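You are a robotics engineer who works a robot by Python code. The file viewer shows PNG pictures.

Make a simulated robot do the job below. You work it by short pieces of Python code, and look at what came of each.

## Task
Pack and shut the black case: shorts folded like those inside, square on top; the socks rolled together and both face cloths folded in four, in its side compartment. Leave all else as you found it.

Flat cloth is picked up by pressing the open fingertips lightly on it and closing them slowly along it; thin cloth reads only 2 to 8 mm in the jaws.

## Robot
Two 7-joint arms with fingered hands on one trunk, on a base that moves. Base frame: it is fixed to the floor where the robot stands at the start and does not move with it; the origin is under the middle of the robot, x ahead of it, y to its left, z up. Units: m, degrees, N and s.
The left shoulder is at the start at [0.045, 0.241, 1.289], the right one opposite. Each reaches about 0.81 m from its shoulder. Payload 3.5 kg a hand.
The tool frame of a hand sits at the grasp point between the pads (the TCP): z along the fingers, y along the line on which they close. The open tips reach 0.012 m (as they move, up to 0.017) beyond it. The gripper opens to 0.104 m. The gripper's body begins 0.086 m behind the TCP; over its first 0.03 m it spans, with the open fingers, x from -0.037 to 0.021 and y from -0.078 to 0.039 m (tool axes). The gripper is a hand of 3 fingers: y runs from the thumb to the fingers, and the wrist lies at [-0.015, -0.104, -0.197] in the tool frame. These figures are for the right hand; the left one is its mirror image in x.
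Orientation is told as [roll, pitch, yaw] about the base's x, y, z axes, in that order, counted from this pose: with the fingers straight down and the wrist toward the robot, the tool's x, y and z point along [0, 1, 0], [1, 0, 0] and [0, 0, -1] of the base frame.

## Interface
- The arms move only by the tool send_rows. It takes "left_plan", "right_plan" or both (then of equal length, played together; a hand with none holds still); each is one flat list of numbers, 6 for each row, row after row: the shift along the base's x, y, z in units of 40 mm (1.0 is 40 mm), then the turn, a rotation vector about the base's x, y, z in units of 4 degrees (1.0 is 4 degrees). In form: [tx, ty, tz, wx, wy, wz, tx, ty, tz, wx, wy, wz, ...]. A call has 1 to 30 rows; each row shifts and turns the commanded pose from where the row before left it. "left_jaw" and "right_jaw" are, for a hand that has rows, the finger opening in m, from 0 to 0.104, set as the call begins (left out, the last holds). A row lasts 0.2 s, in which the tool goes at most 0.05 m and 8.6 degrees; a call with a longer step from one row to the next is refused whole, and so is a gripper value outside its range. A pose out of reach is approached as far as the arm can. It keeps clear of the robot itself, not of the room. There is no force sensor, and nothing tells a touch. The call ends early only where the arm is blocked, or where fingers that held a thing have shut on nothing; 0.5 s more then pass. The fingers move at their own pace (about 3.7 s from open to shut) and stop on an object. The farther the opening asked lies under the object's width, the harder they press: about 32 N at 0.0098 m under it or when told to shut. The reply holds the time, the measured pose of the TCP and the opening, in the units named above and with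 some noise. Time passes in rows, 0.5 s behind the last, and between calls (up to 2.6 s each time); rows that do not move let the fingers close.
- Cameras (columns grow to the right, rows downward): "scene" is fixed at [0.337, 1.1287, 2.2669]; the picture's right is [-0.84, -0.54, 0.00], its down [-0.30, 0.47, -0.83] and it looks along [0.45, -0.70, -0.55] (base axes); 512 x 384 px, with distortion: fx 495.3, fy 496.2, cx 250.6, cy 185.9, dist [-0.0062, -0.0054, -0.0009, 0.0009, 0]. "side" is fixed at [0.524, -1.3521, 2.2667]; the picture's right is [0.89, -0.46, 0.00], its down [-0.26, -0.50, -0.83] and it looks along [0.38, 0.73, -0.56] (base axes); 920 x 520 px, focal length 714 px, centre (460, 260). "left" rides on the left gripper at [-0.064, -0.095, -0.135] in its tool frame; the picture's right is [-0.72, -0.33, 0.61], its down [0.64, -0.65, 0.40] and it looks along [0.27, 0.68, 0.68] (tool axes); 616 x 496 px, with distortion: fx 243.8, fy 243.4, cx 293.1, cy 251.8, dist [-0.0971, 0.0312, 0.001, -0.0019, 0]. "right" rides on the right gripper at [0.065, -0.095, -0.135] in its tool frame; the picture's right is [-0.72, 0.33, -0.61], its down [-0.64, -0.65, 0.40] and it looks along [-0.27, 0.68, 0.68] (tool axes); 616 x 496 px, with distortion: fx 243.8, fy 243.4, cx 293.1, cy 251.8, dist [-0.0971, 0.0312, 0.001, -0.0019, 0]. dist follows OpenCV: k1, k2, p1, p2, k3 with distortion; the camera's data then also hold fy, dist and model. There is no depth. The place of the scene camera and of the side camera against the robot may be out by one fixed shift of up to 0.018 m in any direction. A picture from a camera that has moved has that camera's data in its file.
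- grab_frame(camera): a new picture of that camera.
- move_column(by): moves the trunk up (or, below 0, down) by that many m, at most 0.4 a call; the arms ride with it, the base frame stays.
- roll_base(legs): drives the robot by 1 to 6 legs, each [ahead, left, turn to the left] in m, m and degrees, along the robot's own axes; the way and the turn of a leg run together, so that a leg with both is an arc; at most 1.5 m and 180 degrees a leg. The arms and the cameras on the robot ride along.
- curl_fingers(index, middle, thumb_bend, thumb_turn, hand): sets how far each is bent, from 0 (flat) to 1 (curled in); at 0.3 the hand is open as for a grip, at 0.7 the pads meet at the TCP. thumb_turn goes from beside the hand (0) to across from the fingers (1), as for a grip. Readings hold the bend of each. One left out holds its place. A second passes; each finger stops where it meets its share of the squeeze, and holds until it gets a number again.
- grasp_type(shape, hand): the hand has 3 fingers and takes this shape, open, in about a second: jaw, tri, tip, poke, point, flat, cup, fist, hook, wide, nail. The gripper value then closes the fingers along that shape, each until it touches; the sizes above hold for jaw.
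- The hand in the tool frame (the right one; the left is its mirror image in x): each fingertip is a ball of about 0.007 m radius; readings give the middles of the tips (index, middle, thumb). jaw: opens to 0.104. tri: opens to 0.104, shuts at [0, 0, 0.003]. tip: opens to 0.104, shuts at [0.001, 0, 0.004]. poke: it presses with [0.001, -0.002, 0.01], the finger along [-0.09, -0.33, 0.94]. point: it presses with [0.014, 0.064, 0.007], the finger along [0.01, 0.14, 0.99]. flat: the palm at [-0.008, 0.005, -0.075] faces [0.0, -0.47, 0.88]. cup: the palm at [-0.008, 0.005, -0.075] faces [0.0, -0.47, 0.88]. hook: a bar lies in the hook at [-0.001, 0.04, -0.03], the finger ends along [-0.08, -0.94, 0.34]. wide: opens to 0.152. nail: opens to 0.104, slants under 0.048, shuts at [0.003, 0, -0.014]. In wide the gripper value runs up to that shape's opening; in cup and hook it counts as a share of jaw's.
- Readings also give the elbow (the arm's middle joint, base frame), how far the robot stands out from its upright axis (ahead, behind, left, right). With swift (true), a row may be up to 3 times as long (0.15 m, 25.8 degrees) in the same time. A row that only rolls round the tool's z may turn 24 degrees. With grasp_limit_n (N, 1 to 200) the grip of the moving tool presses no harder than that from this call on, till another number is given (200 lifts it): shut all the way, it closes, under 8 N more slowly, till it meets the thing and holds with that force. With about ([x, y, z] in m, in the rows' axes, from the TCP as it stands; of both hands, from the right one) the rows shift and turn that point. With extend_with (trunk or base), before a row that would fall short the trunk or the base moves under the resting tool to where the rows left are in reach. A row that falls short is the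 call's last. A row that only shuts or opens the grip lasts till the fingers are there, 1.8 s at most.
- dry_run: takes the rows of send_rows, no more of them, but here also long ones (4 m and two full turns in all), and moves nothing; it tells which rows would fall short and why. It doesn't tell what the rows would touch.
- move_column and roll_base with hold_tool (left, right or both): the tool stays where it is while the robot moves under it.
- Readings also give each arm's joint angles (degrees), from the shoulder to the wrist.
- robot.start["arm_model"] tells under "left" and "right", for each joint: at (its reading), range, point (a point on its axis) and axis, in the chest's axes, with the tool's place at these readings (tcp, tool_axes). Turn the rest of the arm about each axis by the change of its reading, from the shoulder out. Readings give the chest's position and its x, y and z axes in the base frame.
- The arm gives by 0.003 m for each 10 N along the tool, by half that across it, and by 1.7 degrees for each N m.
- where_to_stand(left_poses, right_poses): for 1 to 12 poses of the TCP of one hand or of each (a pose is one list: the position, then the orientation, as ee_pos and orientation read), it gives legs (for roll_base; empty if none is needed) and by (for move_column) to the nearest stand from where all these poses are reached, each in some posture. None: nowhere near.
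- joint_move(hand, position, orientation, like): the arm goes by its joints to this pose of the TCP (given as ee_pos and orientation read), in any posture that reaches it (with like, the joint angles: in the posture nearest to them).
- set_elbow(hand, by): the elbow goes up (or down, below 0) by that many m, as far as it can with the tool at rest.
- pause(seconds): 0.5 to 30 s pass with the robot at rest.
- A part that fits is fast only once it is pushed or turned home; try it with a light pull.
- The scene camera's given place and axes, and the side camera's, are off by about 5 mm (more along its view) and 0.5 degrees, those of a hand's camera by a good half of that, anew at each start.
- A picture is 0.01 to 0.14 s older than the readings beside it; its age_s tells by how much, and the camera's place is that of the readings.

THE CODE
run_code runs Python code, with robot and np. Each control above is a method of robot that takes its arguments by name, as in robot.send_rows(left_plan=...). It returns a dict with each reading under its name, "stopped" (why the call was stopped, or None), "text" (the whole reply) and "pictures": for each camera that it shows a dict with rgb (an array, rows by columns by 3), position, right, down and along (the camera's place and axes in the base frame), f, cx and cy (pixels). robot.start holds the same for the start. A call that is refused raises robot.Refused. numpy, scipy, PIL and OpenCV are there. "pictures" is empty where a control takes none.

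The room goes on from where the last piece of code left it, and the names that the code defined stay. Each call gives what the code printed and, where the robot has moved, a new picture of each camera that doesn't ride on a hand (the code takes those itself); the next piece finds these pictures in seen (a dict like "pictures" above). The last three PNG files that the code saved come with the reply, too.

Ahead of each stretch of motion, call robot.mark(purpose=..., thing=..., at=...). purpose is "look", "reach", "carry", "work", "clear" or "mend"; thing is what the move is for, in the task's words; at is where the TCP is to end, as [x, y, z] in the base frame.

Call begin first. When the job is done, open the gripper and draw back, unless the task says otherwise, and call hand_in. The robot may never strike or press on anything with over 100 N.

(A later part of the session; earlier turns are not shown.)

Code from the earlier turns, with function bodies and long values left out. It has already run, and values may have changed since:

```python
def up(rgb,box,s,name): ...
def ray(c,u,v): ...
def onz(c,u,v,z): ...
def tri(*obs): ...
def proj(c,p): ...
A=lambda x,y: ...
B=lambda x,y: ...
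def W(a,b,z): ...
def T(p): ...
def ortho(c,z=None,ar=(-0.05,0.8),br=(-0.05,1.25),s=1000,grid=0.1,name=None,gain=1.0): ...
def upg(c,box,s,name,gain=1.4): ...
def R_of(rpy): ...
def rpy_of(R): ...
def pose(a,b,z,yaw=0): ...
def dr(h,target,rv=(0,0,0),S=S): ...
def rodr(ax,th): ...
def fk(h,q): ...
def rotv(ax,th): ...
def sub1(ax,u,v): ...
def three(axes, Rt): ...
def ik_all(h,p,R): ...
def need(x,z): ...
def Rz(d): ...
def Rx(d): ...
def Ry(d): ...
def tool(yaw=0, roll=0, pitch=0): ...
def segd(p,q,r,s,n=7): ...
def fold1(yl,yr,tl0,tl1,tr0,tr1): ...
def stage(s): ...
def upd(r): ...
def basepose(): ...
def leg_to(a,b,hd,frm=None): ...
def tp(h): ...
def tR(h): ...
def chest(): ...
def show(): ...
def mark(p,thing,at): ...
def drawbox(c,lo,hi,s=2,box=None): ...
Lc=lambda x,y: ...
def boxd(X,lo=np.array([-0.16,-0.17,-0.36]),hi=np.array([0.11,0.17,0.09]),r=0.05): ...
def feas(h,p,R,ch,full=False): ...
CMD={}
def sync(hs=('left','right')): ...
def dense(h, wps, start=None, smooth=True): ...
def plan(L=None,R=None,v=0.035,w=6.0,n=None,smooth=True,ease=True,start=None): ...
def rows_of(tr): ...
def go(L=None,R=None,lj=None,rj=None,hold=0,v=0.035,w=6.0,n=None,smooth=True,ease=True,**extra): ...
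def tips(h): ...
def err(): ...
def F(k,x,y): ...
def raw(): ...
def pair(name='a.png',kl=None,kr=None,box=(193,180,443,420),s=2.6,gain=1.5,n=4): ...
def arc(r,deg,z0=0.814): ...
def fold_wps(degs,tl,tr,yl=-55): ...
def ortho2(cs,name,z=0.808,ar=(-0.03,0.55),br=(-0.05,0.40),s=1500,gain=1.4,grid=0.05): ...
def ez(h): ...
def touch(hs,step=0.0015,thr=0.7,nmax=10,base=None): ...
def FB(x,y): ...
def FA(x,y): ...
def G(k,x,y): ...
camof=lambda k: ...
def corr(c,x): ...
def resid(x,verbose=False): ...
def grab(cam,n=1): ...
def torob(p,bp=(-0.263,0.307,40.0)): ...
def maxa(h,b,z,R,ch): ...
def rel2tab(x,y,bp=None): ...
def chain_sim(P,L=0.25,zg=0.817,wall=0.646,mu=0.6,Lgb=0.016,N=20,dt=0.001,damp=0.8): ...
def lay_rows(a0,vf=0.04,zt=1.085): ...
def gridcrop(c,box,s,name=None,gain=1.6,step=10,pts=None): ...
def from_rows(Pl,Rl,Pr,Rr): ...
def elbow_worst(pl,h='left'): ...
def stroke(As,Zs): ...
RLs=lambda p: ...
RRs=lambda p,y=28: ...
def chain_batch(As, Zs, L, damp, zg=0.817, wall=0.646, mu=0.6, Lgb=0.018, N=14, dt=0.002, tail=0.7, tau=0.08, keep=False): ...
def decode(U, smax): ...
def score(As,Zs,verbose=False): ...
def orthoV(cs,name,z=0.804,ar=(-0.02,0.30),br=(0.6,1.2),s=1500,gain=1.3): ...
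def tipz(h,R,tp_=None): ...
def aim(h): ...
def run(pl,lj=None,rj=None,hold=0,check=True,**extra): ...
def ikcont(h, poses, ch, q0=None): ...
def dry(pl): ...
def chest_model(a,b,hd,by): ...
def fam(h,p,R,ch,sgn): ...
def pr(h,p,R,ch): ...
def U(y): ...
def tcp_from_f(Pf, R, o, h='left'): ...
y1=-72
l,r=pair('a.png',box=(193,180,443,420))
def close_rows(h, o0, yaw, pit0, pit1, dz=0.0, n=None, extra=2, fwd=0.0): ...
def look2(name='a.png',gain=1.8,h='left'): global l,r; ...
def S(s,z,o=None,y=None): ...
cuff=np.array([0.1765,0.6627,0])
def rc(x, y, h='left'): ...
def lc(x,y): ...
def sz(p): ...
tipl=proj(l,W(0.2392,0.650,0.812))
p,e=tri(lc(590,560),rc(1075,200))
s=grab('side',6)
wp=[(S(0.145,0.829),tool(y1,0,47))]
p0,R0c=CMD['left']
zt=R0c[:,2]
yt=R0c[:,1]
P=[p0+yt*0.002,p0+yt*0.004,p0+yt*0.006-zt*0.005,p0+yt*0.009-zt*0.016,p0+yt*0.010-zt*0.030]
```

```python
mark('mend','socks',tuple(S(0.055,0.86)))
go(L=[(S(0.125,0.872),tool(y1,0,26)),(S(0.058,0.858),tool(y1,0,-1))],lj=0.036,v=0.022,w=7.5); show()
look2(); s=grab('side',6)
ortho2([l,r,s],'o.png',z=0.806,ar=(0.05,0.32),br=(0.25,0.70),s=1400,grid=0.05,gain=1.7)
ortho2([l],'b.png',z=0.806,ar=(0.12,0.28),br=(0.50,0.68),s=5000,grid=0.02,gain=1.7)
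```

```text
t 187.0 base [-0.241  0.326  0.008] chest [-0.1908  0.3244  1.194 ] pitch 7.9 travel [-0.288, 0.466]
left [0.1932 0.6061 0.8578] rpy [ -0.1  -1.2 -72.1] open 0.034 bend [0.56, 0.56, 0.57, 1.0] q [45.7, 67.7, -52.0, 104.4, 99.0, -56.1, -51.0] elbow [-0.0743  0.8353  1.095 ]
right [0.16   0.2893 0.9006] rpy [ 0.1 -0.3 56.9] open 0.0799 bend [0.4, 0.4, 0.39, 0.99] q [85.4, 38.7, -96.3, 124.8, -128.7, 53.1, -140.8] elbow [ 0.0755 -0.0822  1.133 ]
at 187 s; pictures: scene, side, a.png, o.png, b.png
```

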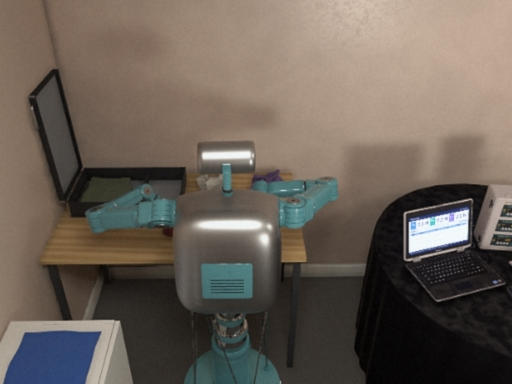

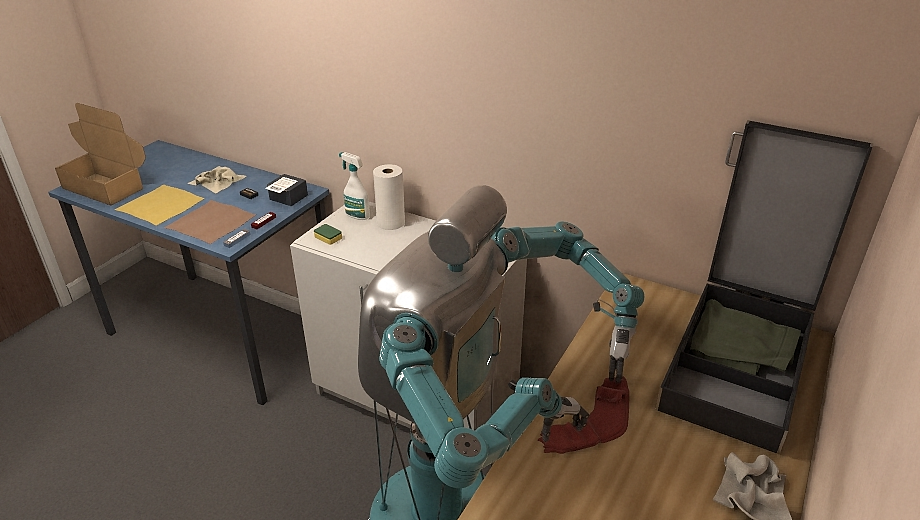

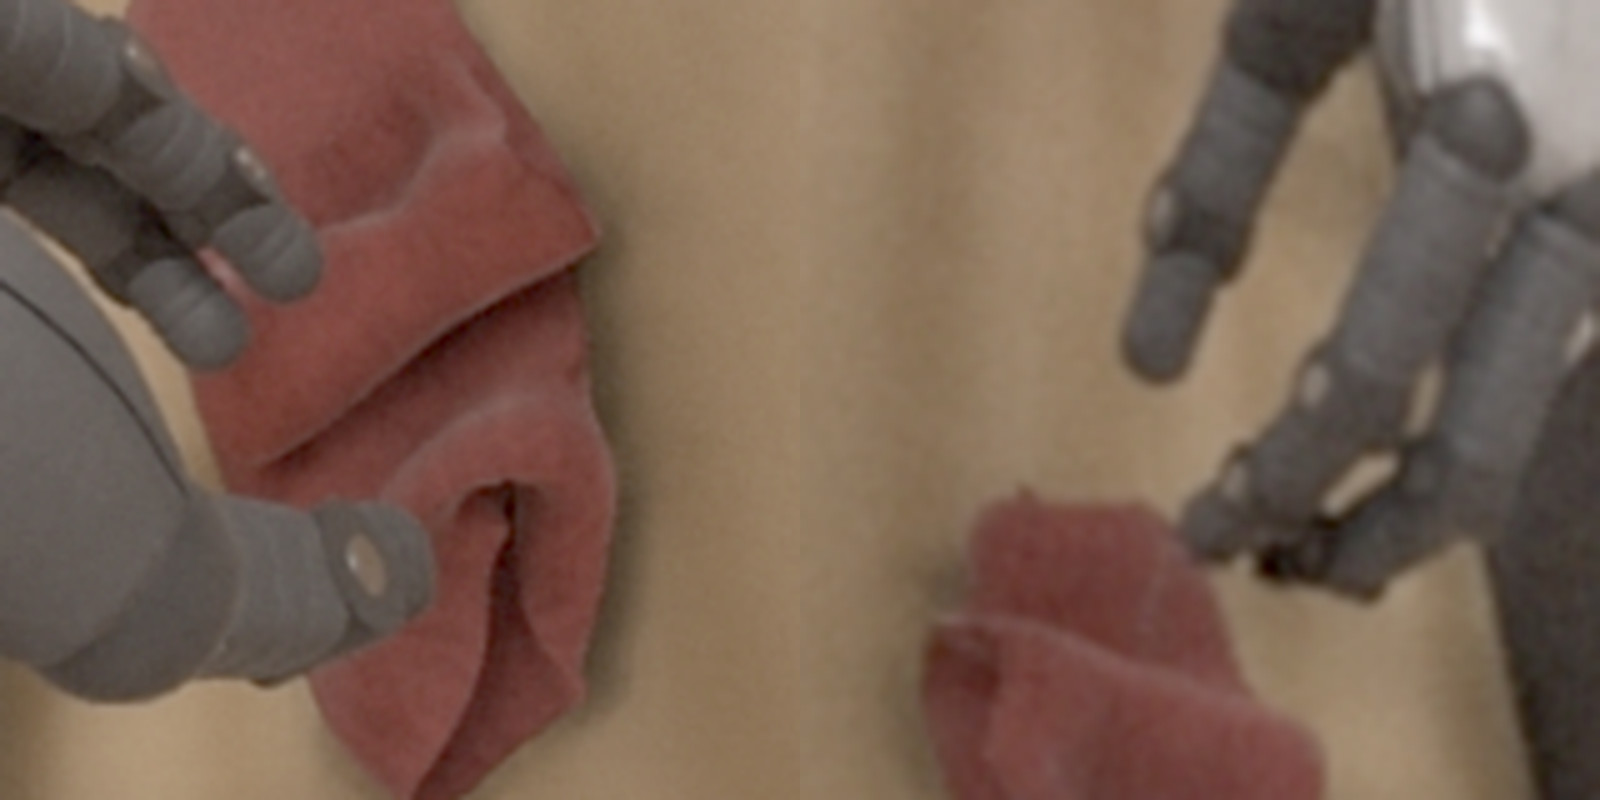

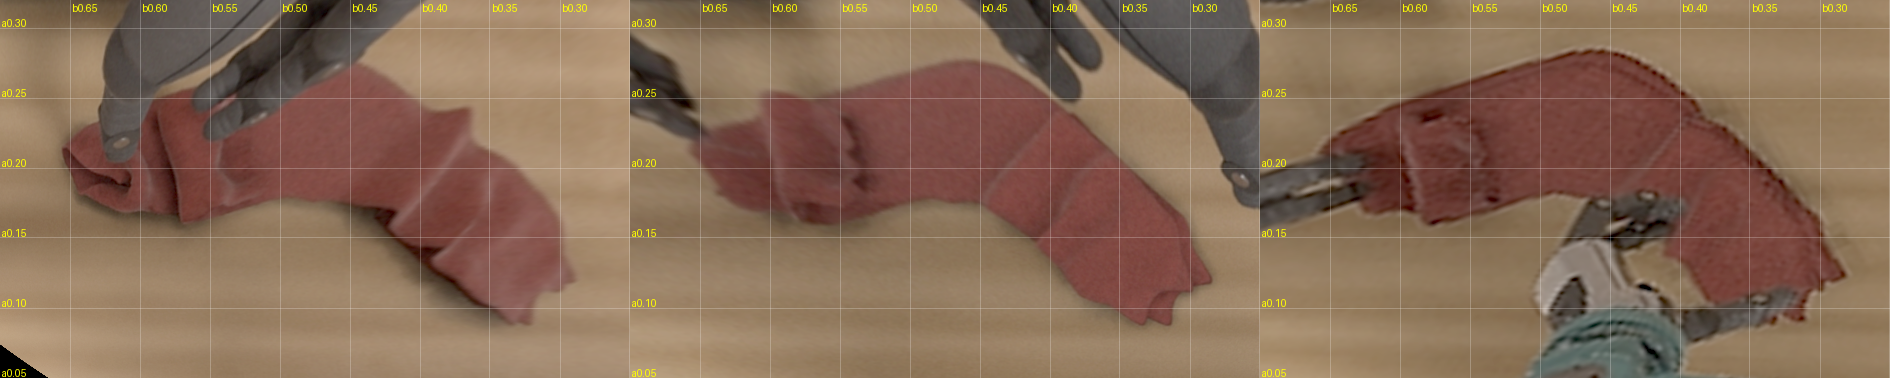

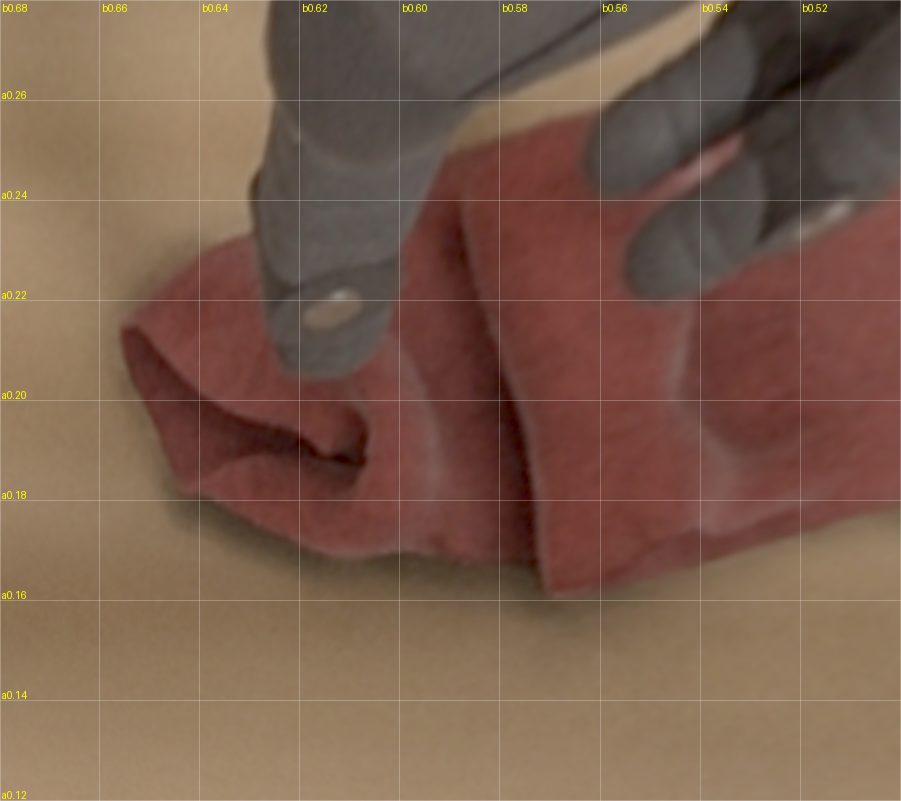

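```python
y1=-78; cuff=np.array([0.193,0.649,0])
R1=tool(y1,0,-2.0); p1=tcp_from_f(S(0.057,0.8120),R1,0.034); print(p1, S(0.009,0),S(0.057,0))
mark('reach','socks',tuple(p1))
go(L=[(p1+[0,0.002,0.018],R1),(p1,R1)],v=0.016)
show(); print(tips('left').round(4),ez('left'))
look2()
```

```text
[0.1974 0.6163 0.8147] [0.1949 0.6402 0.    ] [0.2049 0.5932 0.    ]
t 188.3 base [-0.241  0.326  0.008] chest [-0.1911  0.3244  1.1941] pitch 7.9 travel [-0.288, 0.466]
left [0.1964 0.6149 0.8142] rpy [ -0.1  -2.1 -78.1] open 0.0343 bend [0.56, 0.56, 0.57, 1.0] q [44.4, 63.4, -54.5, 94.8, 103.3, -57.0, -65.9] elbow [-0.0647  0.8243  1.076 ]
right [0.1598 0.2894 0.9008] rpy [-0.  -0.3 57. ] open 0.0799 bend [0.4, 0.4, 0.39, 0.99] q [85.4, 38.6, -96.3, 124.8, -128.7, 53.2, -140.8] elbow [ 0.0755 -0.0822  1.133 ]
[[0.1951 0.5895 0.8109]
 [0.2124 0.5924 0.8108]
 [0.1909 0.6404 0.8094]] -0.46027997370678975
at 188 s; pictures: scene, side, a.png
```

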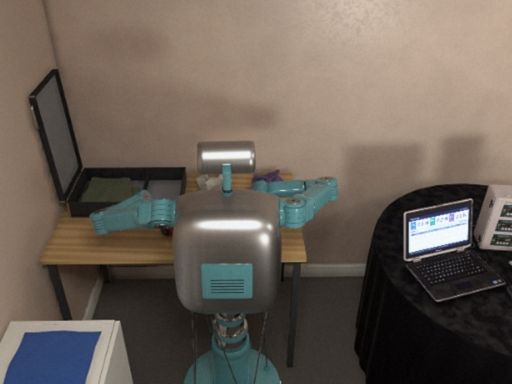

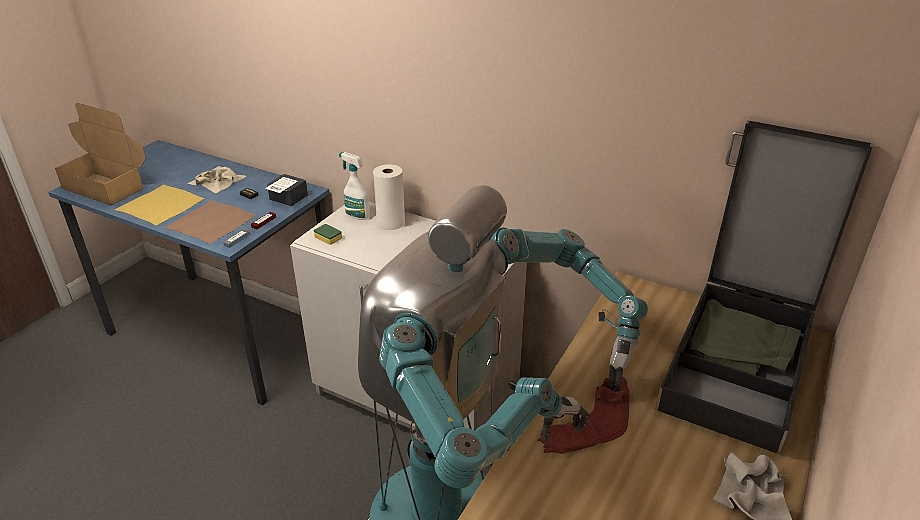

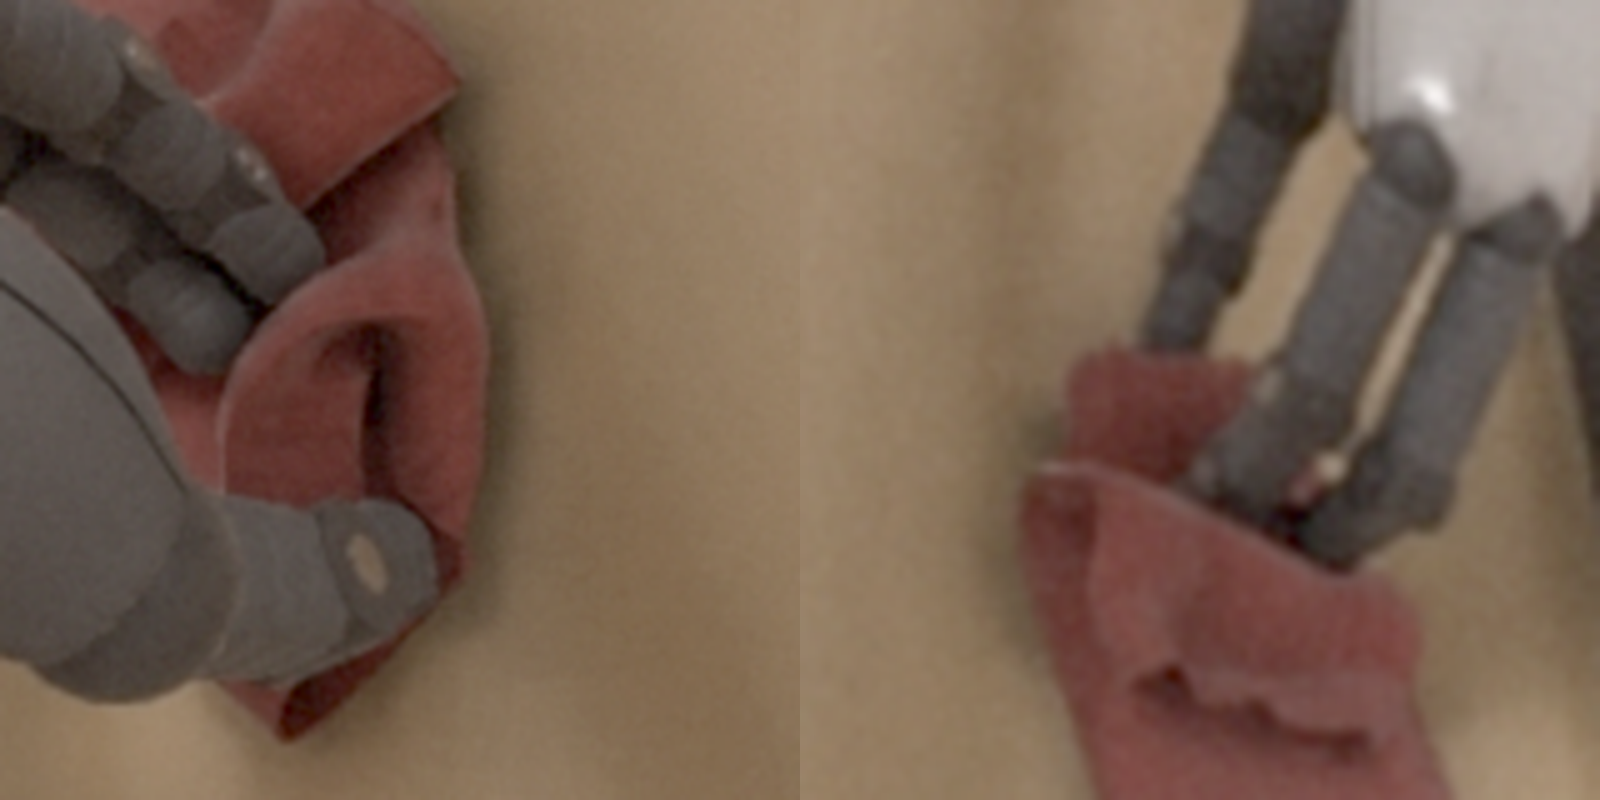

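```python
go(L=[(CMD['left'][0]-[0,0,0.003],tool(y1,0,0.5))],n=2,check=False)
print(CMD['left'][0],tp('left'),ez('left')); print(tips('left').round(4)); show()
```

```text
[0.1974 0.6163 0.8117] [0.1966 0.6148 0.8136] 1.939720026293168
[[0.1953 0.5895 0.8092]
 [0.2126 0.5925 0.8091]
 [0.191  0.6404 0.81  ]]
t 189.1 base [-0.241  0.326  0.008] chest [-0.1912  0.3242  1.1941] pitch 7.9 travel [-0.288, 0.466]
left [0.1966 0.6148 0.8136] rpy [  0.1   0.4 -78. ] open 0.0356 bend [0.56, 0.56, 0.57, 1.0] q [45.7, 63.0, -55.5, 95.8, 99.9, -57.7, -62.6] elbow [-0.0617  0.8235  1.077 ]
right [0.1596 0.2892 0.9007] rpy [ 0.  -0.3 56.9] open 0.0799 bend [0.4, 0.4, 0.39, 0.99] q [85.4, 38.6, -96.3, 124.8, -128.7, 53.2, -140.8] elbow [ 0.0755 -0.0822  1.133 ]
at 189 s; pictures: scene, side
```

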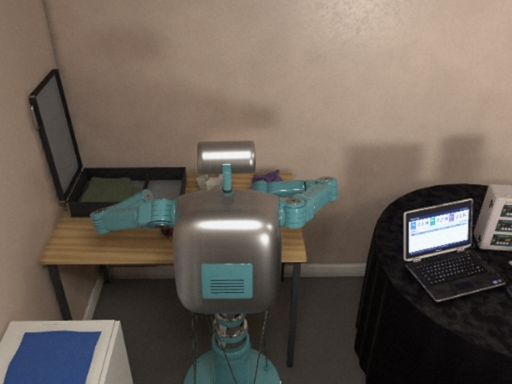

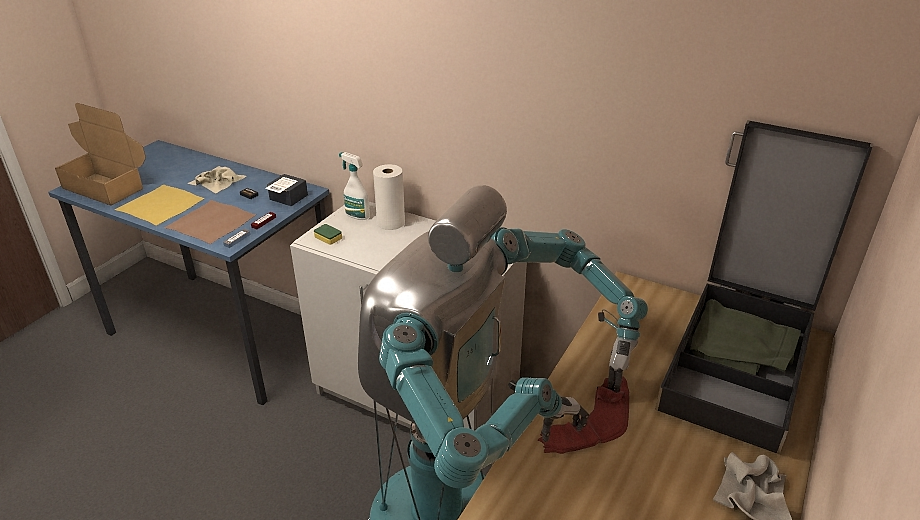

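```python
p0,R0c=CMD['left']
mark('work','socks',tuple(S(0.12,0.832)))
run(from_rows([p0+[0,0,0.0003]]*8,[R0c]*8,None,None),lj=0.0); print(tips('left').round(4),ez('left'))
look2('b.png')
wp=[(S(0.040,0.833),tool(y1,0,4)),(S(0.060,0.852),tool(y1,0,18))]
run(plan(L=wp,v=0.013,w=7.0)); show()
look2()
```

```text
left max step 0.0003 0.0
[[0.1899 0.6089 0.8086]
 [0.2079 0.617  0.8103]
 [0.1952 0.6237 0.8096]] 1.639720026293201
t 194.1 base [-0.241  0.326  0.008] chest [-0.1908  0.3243  1.194 ] pitch 7.9 travel [-0.288, 0.466]
left [0.2045 0.5892 0.8517] rpy [  0.   18.3 -78. ] open 0.0 bend [0.69, 0.72, 0.7, 1.0] q [59.2, 55.1, -61.6, 103.2, 79.6, -75.0, -36.8] elbow [-0.0114  0.7981  1.081 ]
right [0.1599 0.2894 0.9007] rpy [-0.  -0.3 57. ] open 0.0799 bend [0.4, 0.4, 0.39, 0.99] q [85.4, 38.6, -96.3, 124.8, -128.7, 53.2, -140.8] elbow [ 0.0755 -0.0822  1.134 ]
at 194 s; pictures: scene, side, b.png, a.png
```

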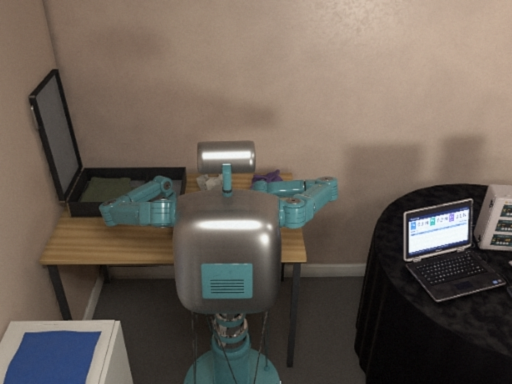

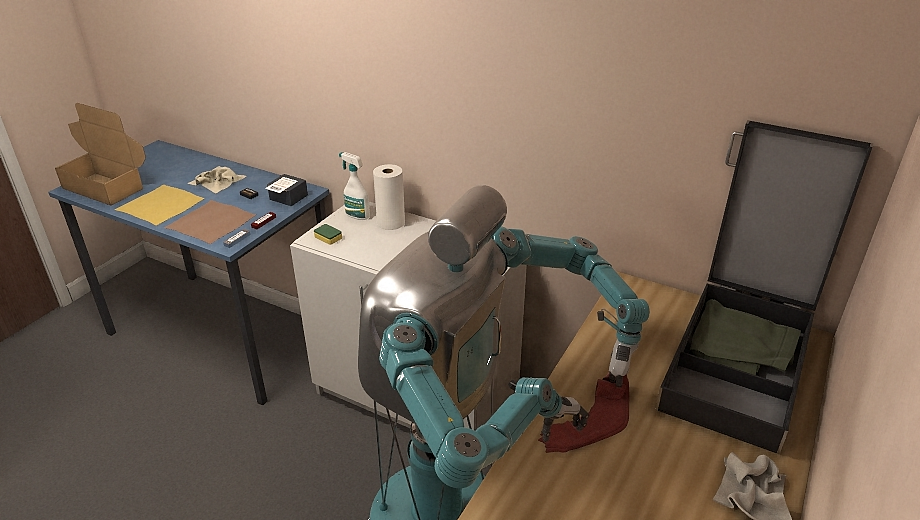

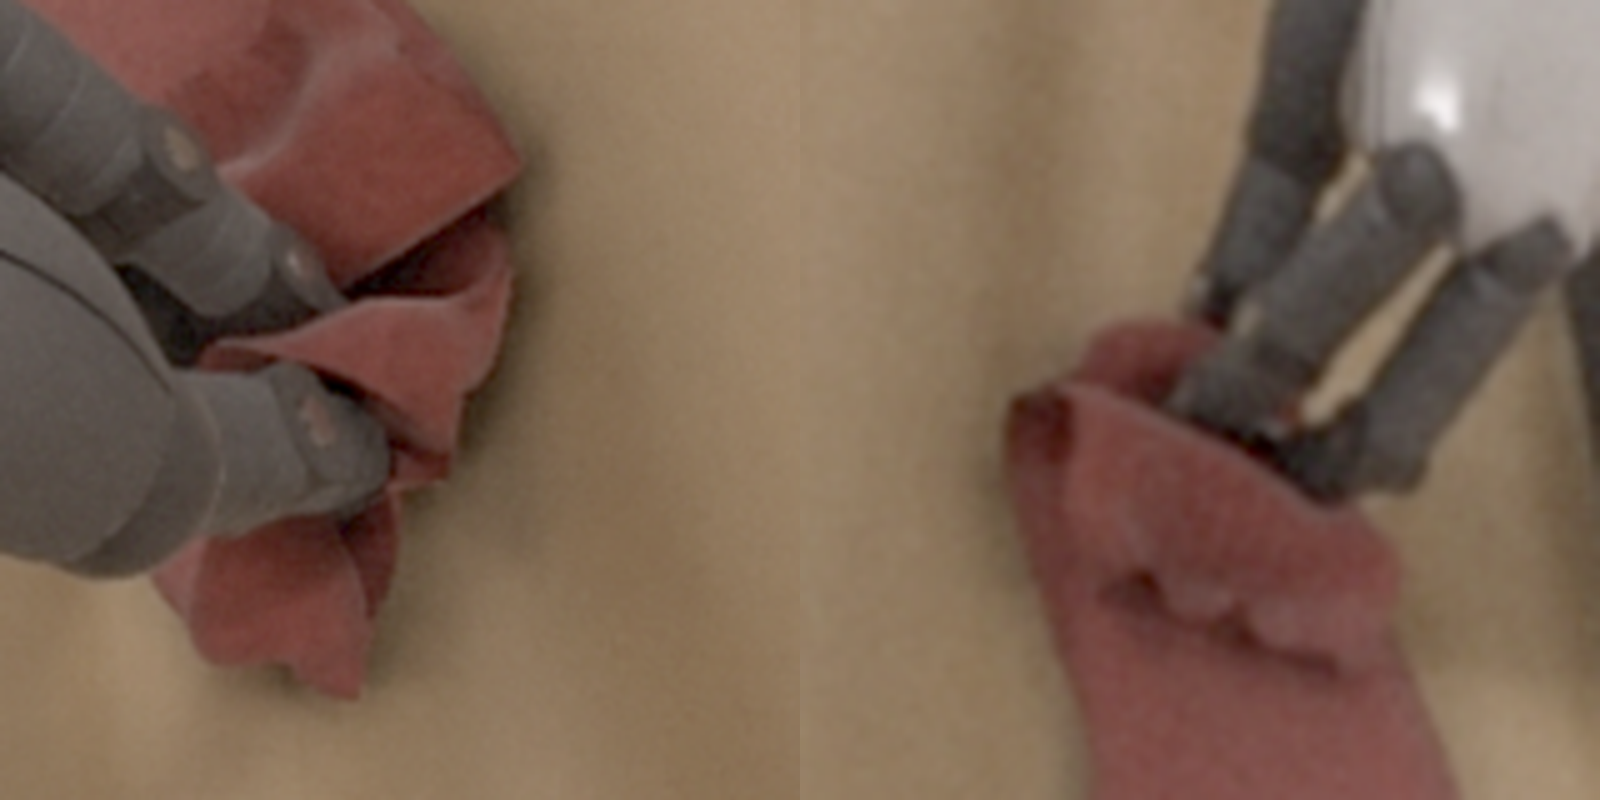

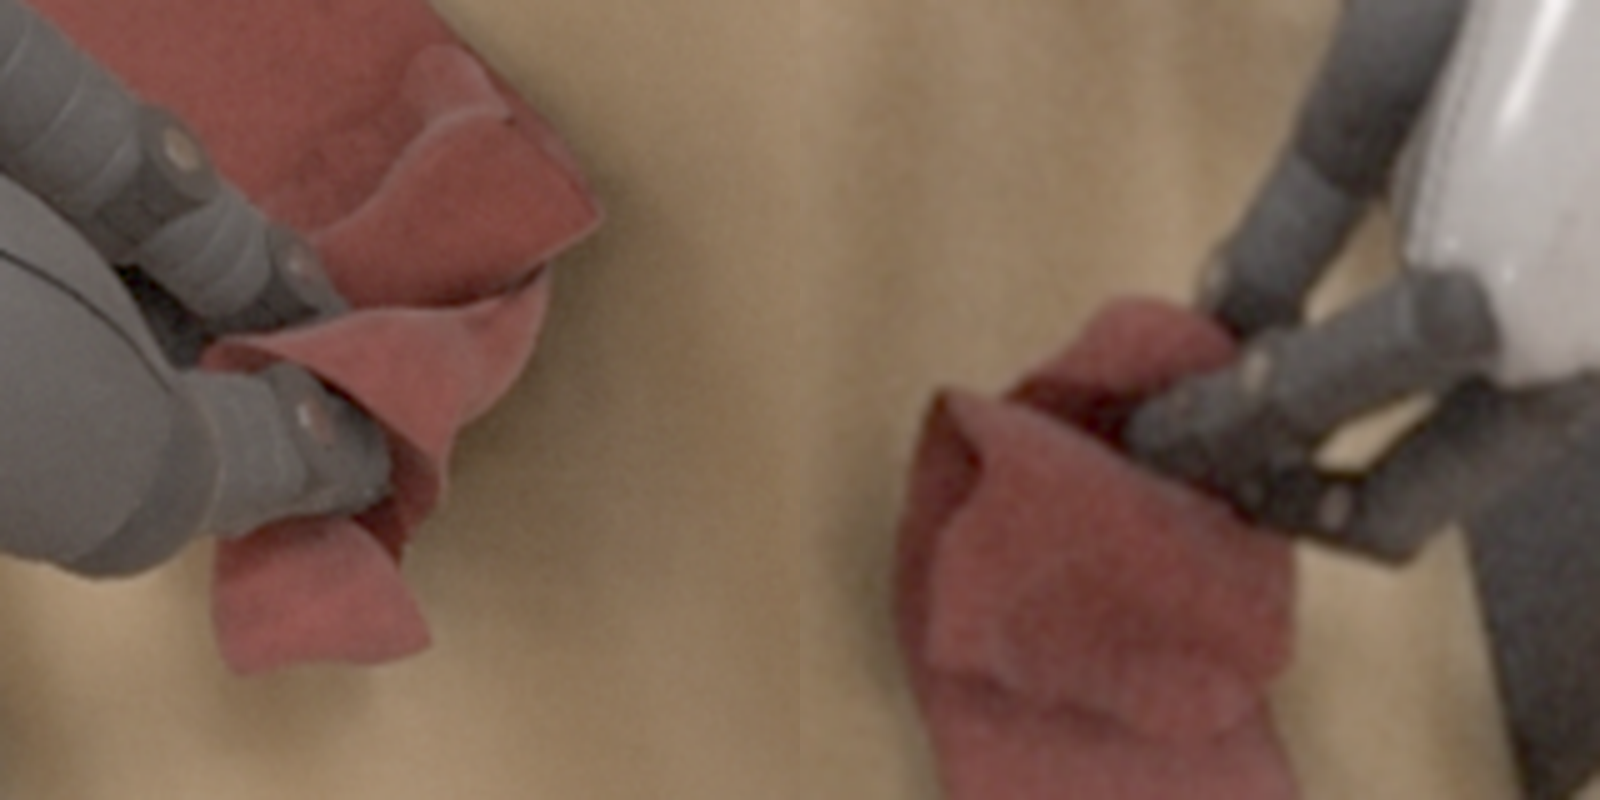

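```python
wp=[(S(0.088,0.850),tool(y1,0,35)),(S(0.118,0.830),tool(y1,0,48))]
mark('work','socks',tuple(wp[-1][0]))
run(plan(L=wp,v=0.012,w=7.0)); show(); print(tips('left').round(4),ez('left'))
look2(); ortho2([l,r],'o.png',z=0.812,ar=(0.10,0.30),br=(0.46,0.68),s=3200,grid=0.02,gain=1.7)
```

```text
t 196.5 base [-0.241  0.326  0.008] chest [-0.1909  0.3245  1.194 ] pitch 7.9 travel [-0.288, 0.466]
left [0.2164 0.5323 0.8297] rpy [ -0.1  48.1 -77.8] open 0.0 bend [0.69, 0.72, 0.7, 1.0] q [69.0, 27.8, -76.9, 87.9, 60.9, -98.3, -20.4] elbow [0.0773 0.6812 1.062 ]
right [0.1598 0.2895 0.9007] rpy [-0.  -0.3 57. ] open 0.0799 bend [0.4, 0.4, 0.39, 0.99] q [85.4, 38.6, -96.3, 124.8, -128.7, 53.2, -140.8] elbow [ 0.0755 -0.0822  1.133 ]
[[0.2086 0.5312 0.8229]
 [0.227  0.535  0.8278]
 [0.215  0.5411 0.8334]] -0.29999999999985594
at 197 s; pictures: scene, side, a.png, o.png
```

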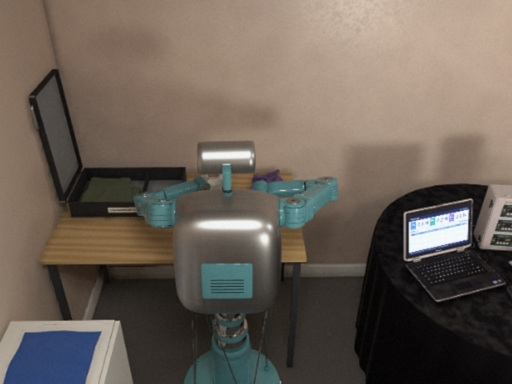

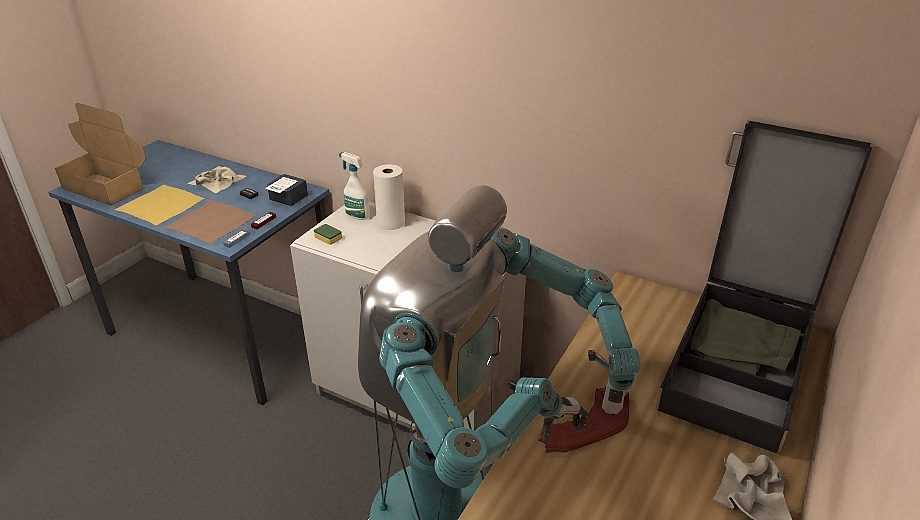

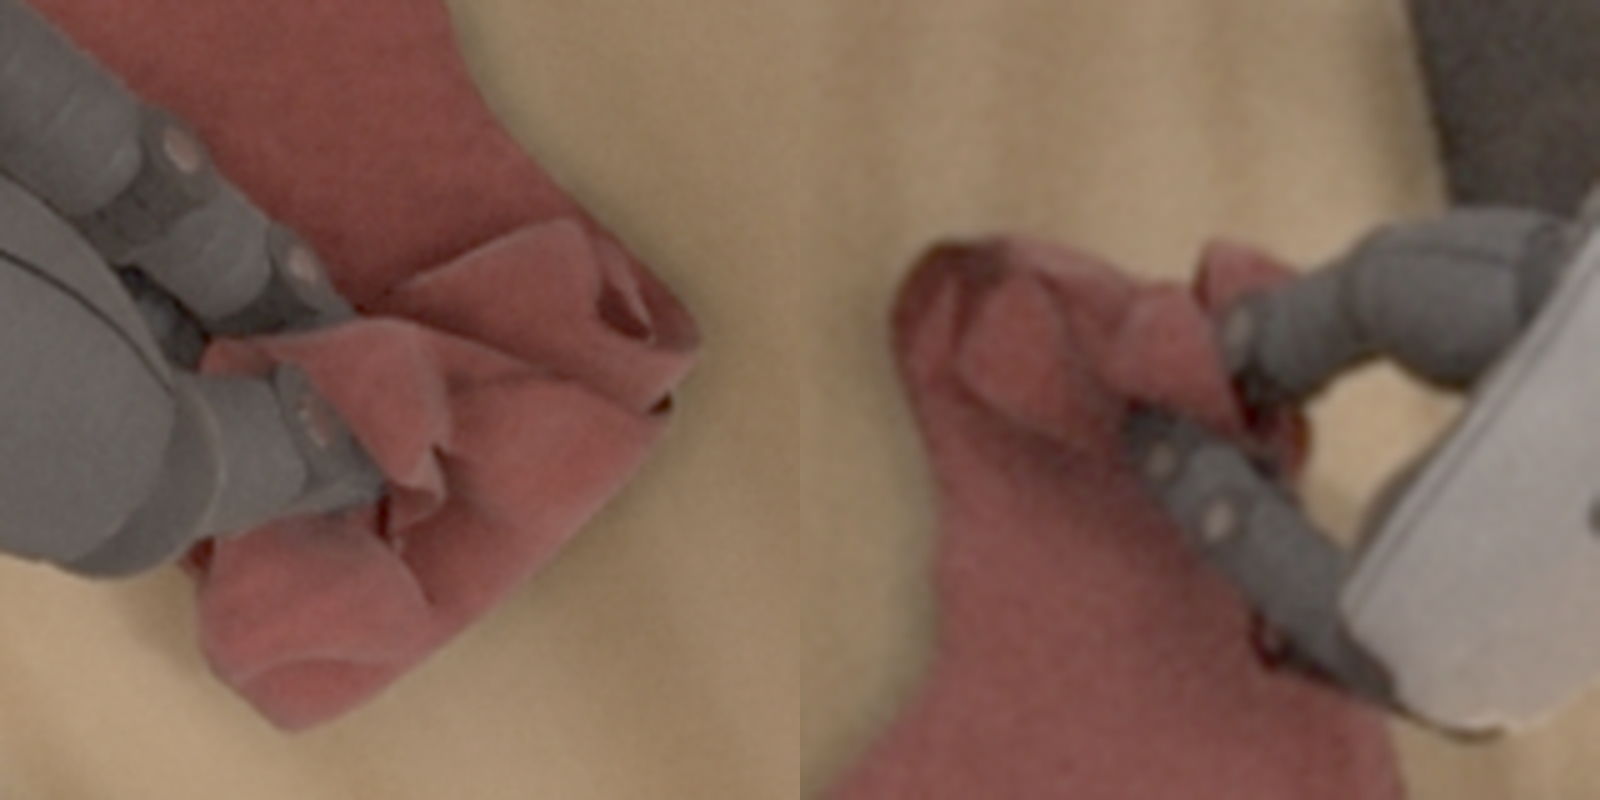

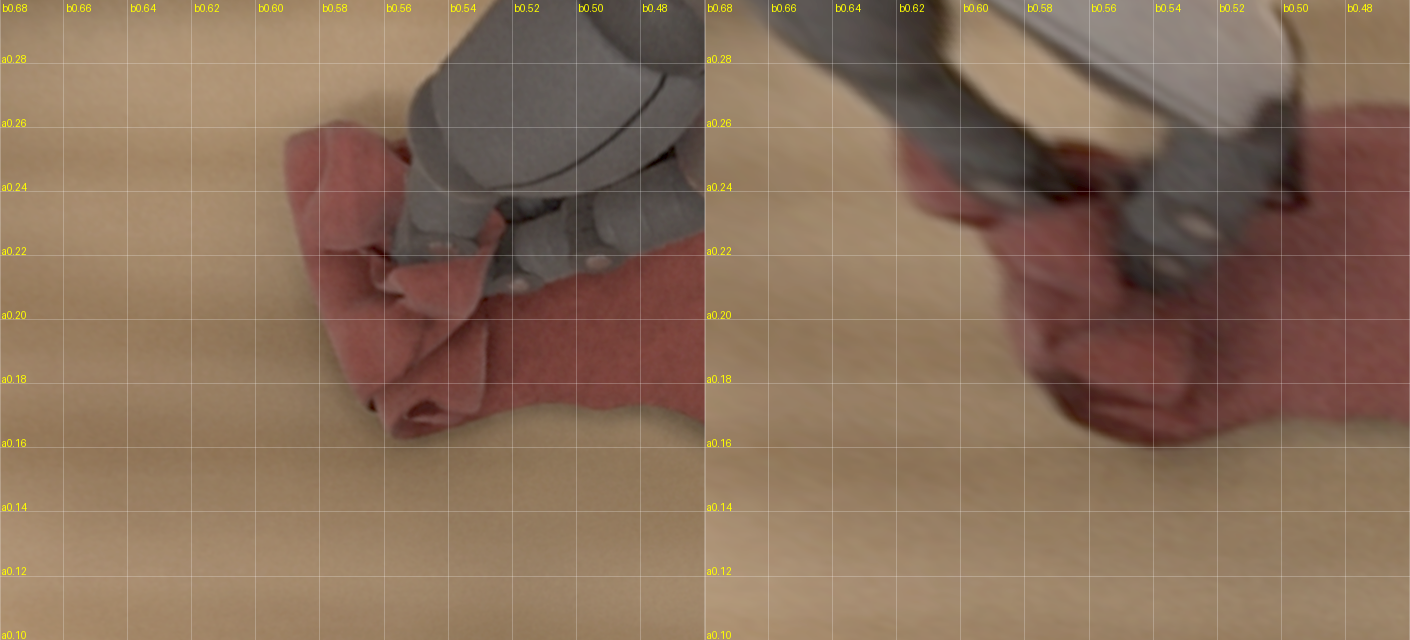

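```python
wp=[(S(0.138,0.836),tool(y1,0,47)),(S(0.163,0.826),tool(y1,0,46))]
mark('work','socks',tuple(wp[-1][0]))
run(plan(L=wp,v=0.010,w=7.0)); show(); print(tips('left').round(4),ez('left'))
look2(); ortho2([l,r],'o.png',z=0.812,ar=(0.10,0.32),br=(0.40,0.62),s=3200,grid=0.02,gain=1.7)
```

```text
t 198.1 base [-0.241  0.326  0.008] chest [-0.1907  0.3244  1.1935] pitch 7.9 travel [-0.288, 0.466]
left [0.2258 0.488  0.8253] rpy [  0.   46.3 -77.9] open 0.0 bend [0.69, 0.72, 0.7, 1.0] q [70.2, 21.0, -78.2, 82.2, 61.4, -96.5, -19.0] elbow [0.0897 0.647  1.061 ]
right [0.1599 0.2894 0.9007] rpy [-0.  -0.3 57. ] open 0.0799 bend [0.4, 0.4, 0.39, 0.99] q [85.5, 38.6, -96.2, 124.9, -128.6, 53.2, -140.7] elbow [ 0.0755 -0.0822  1.133 ]
[[0.2181 0.4867 0.8184]
 [0.2364 0.4905 0.8234]
 [0.2244 0.4969 0.8288]] -0.6999999999999229
at 198 s; pictures: scene, side, a.png, o.png
```

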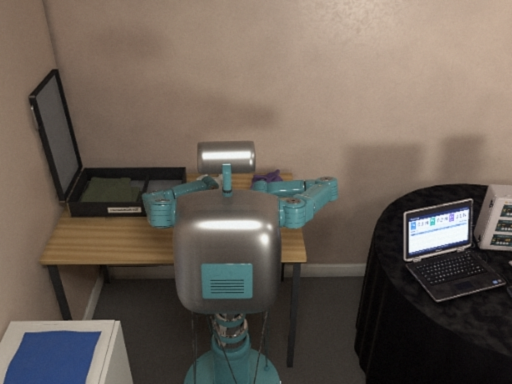

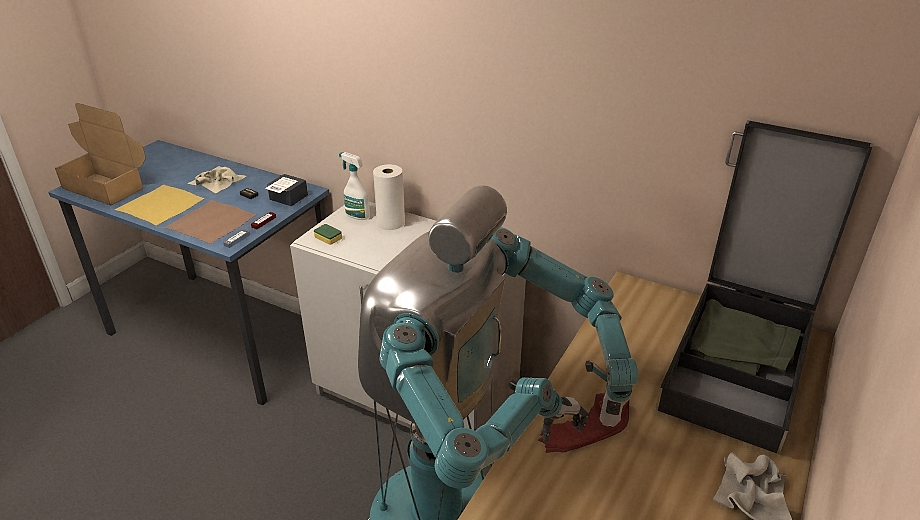

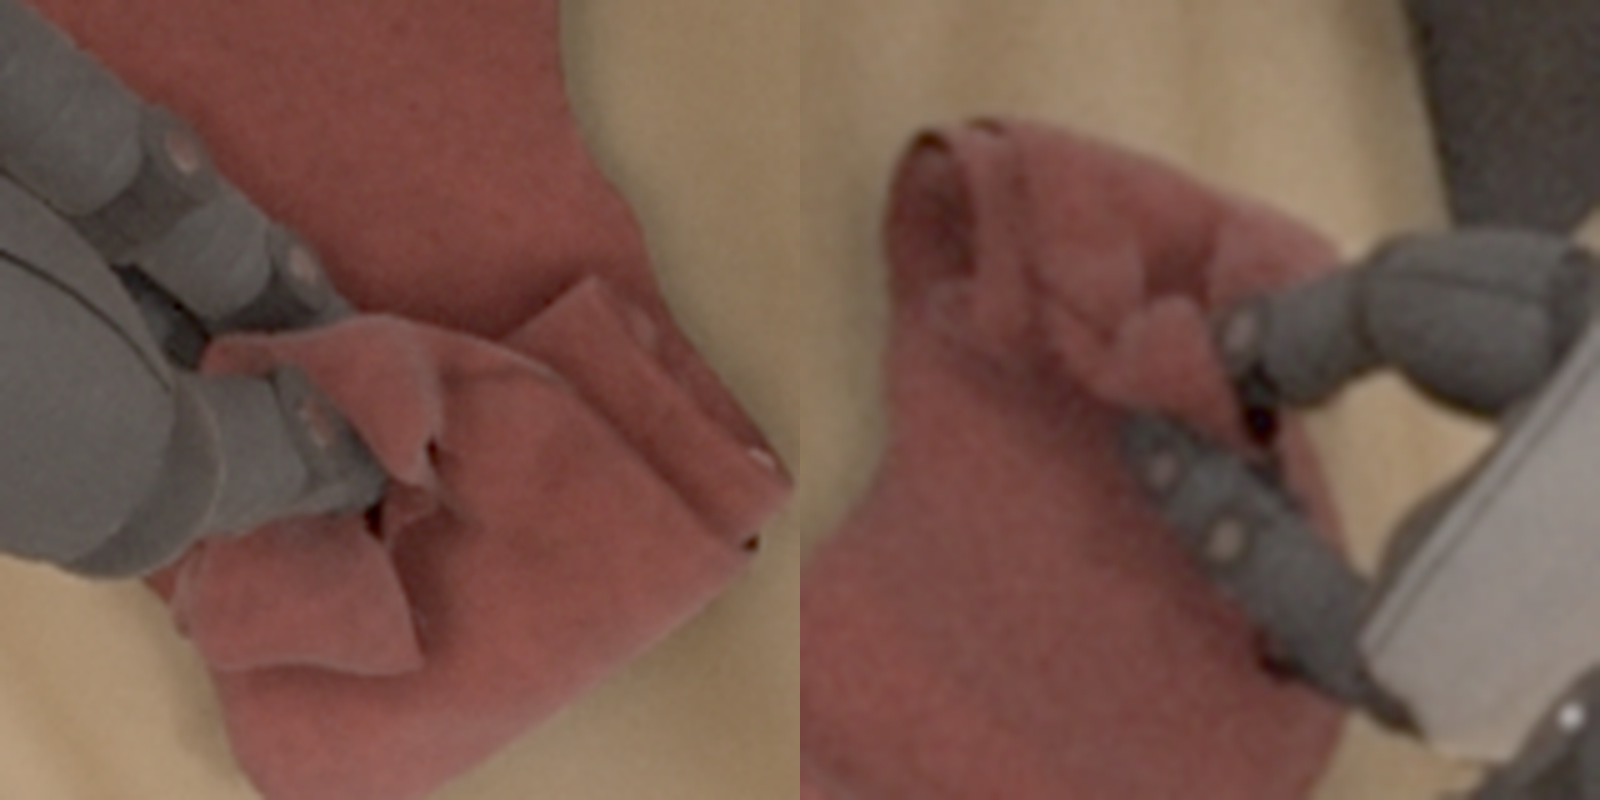

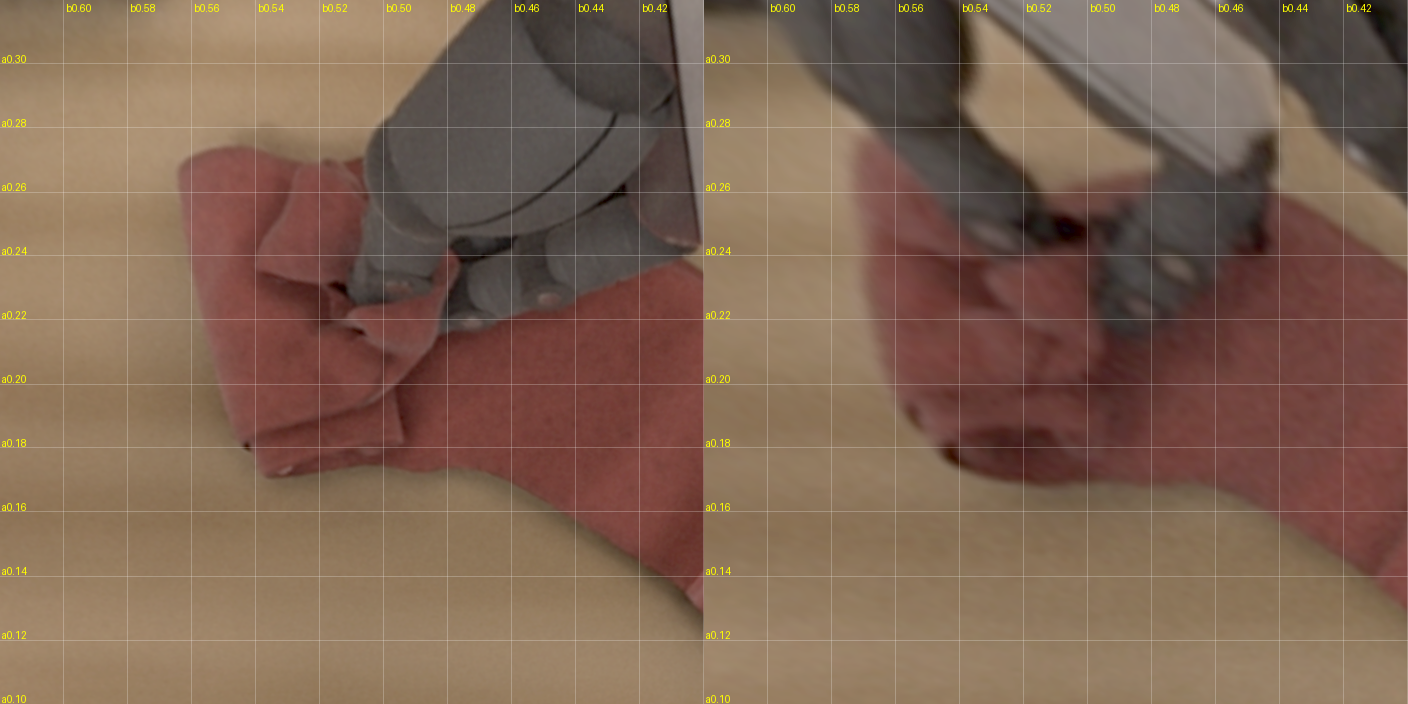

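```python
p0,R0c=CMD['left']; zt=R0c[:,2]; yt=R0c[:,1]
mark('clear','socks',tuple(S(0.13,0.875)))
P=[p0+yt*0.001,p0+yt*0.002,p0+yt*0.003-zt*0.005,p0+yt*0.004-zt*0.016,p0+yt*0.004-zt*0.030]
run(from_rows(P,[R0c]*5,None,None),lj=0.014)
look2('b.png')
go(L=[(S(0.165,0.870),tool(y1,0,28)),(S(0.120,0.870),tool(y1,0,0))],lj=0.036,v=0.022,w=7.5); show()
look2(); ortho2([l,r],'o.png',z=0.812,ar=(0.10,0.32),br=(0.40,0.62),s=3200,grid=0.02,gain=1.7)
```

```text
left max step 0.014 0.0
t 202.7 base [-0.241  0.326  0.008] chest [-0.1908  0.3243  1.1935] pitch 7.9 travel [-0.288, 0.466]
left [0.2168 0.5298 0.8697] rpy [ -0.2   0.1 -78.1] open 0.0337 bend [0.56, 0.56, 0.58, 1.0] q [51.5, 53.0, -51.4, 102.8, 88.8, -66.0, -42.9] elbow [-0.021   0.7925  1.059 ]
right [0.1599 0.2892 0.9006] rpy [ 0.1 -0.3 56.9] open 0.0799 bend [0.4, 0.4, 0.39, 0.99] q [85.5, 38.7, -96.2, 124.9, -128.6, 53.2, -140.7] elbow [ 0.0755 -0.0822  1.133 ]
at 203 s; pictures: scene, side, b.png, a.png, o.png
```

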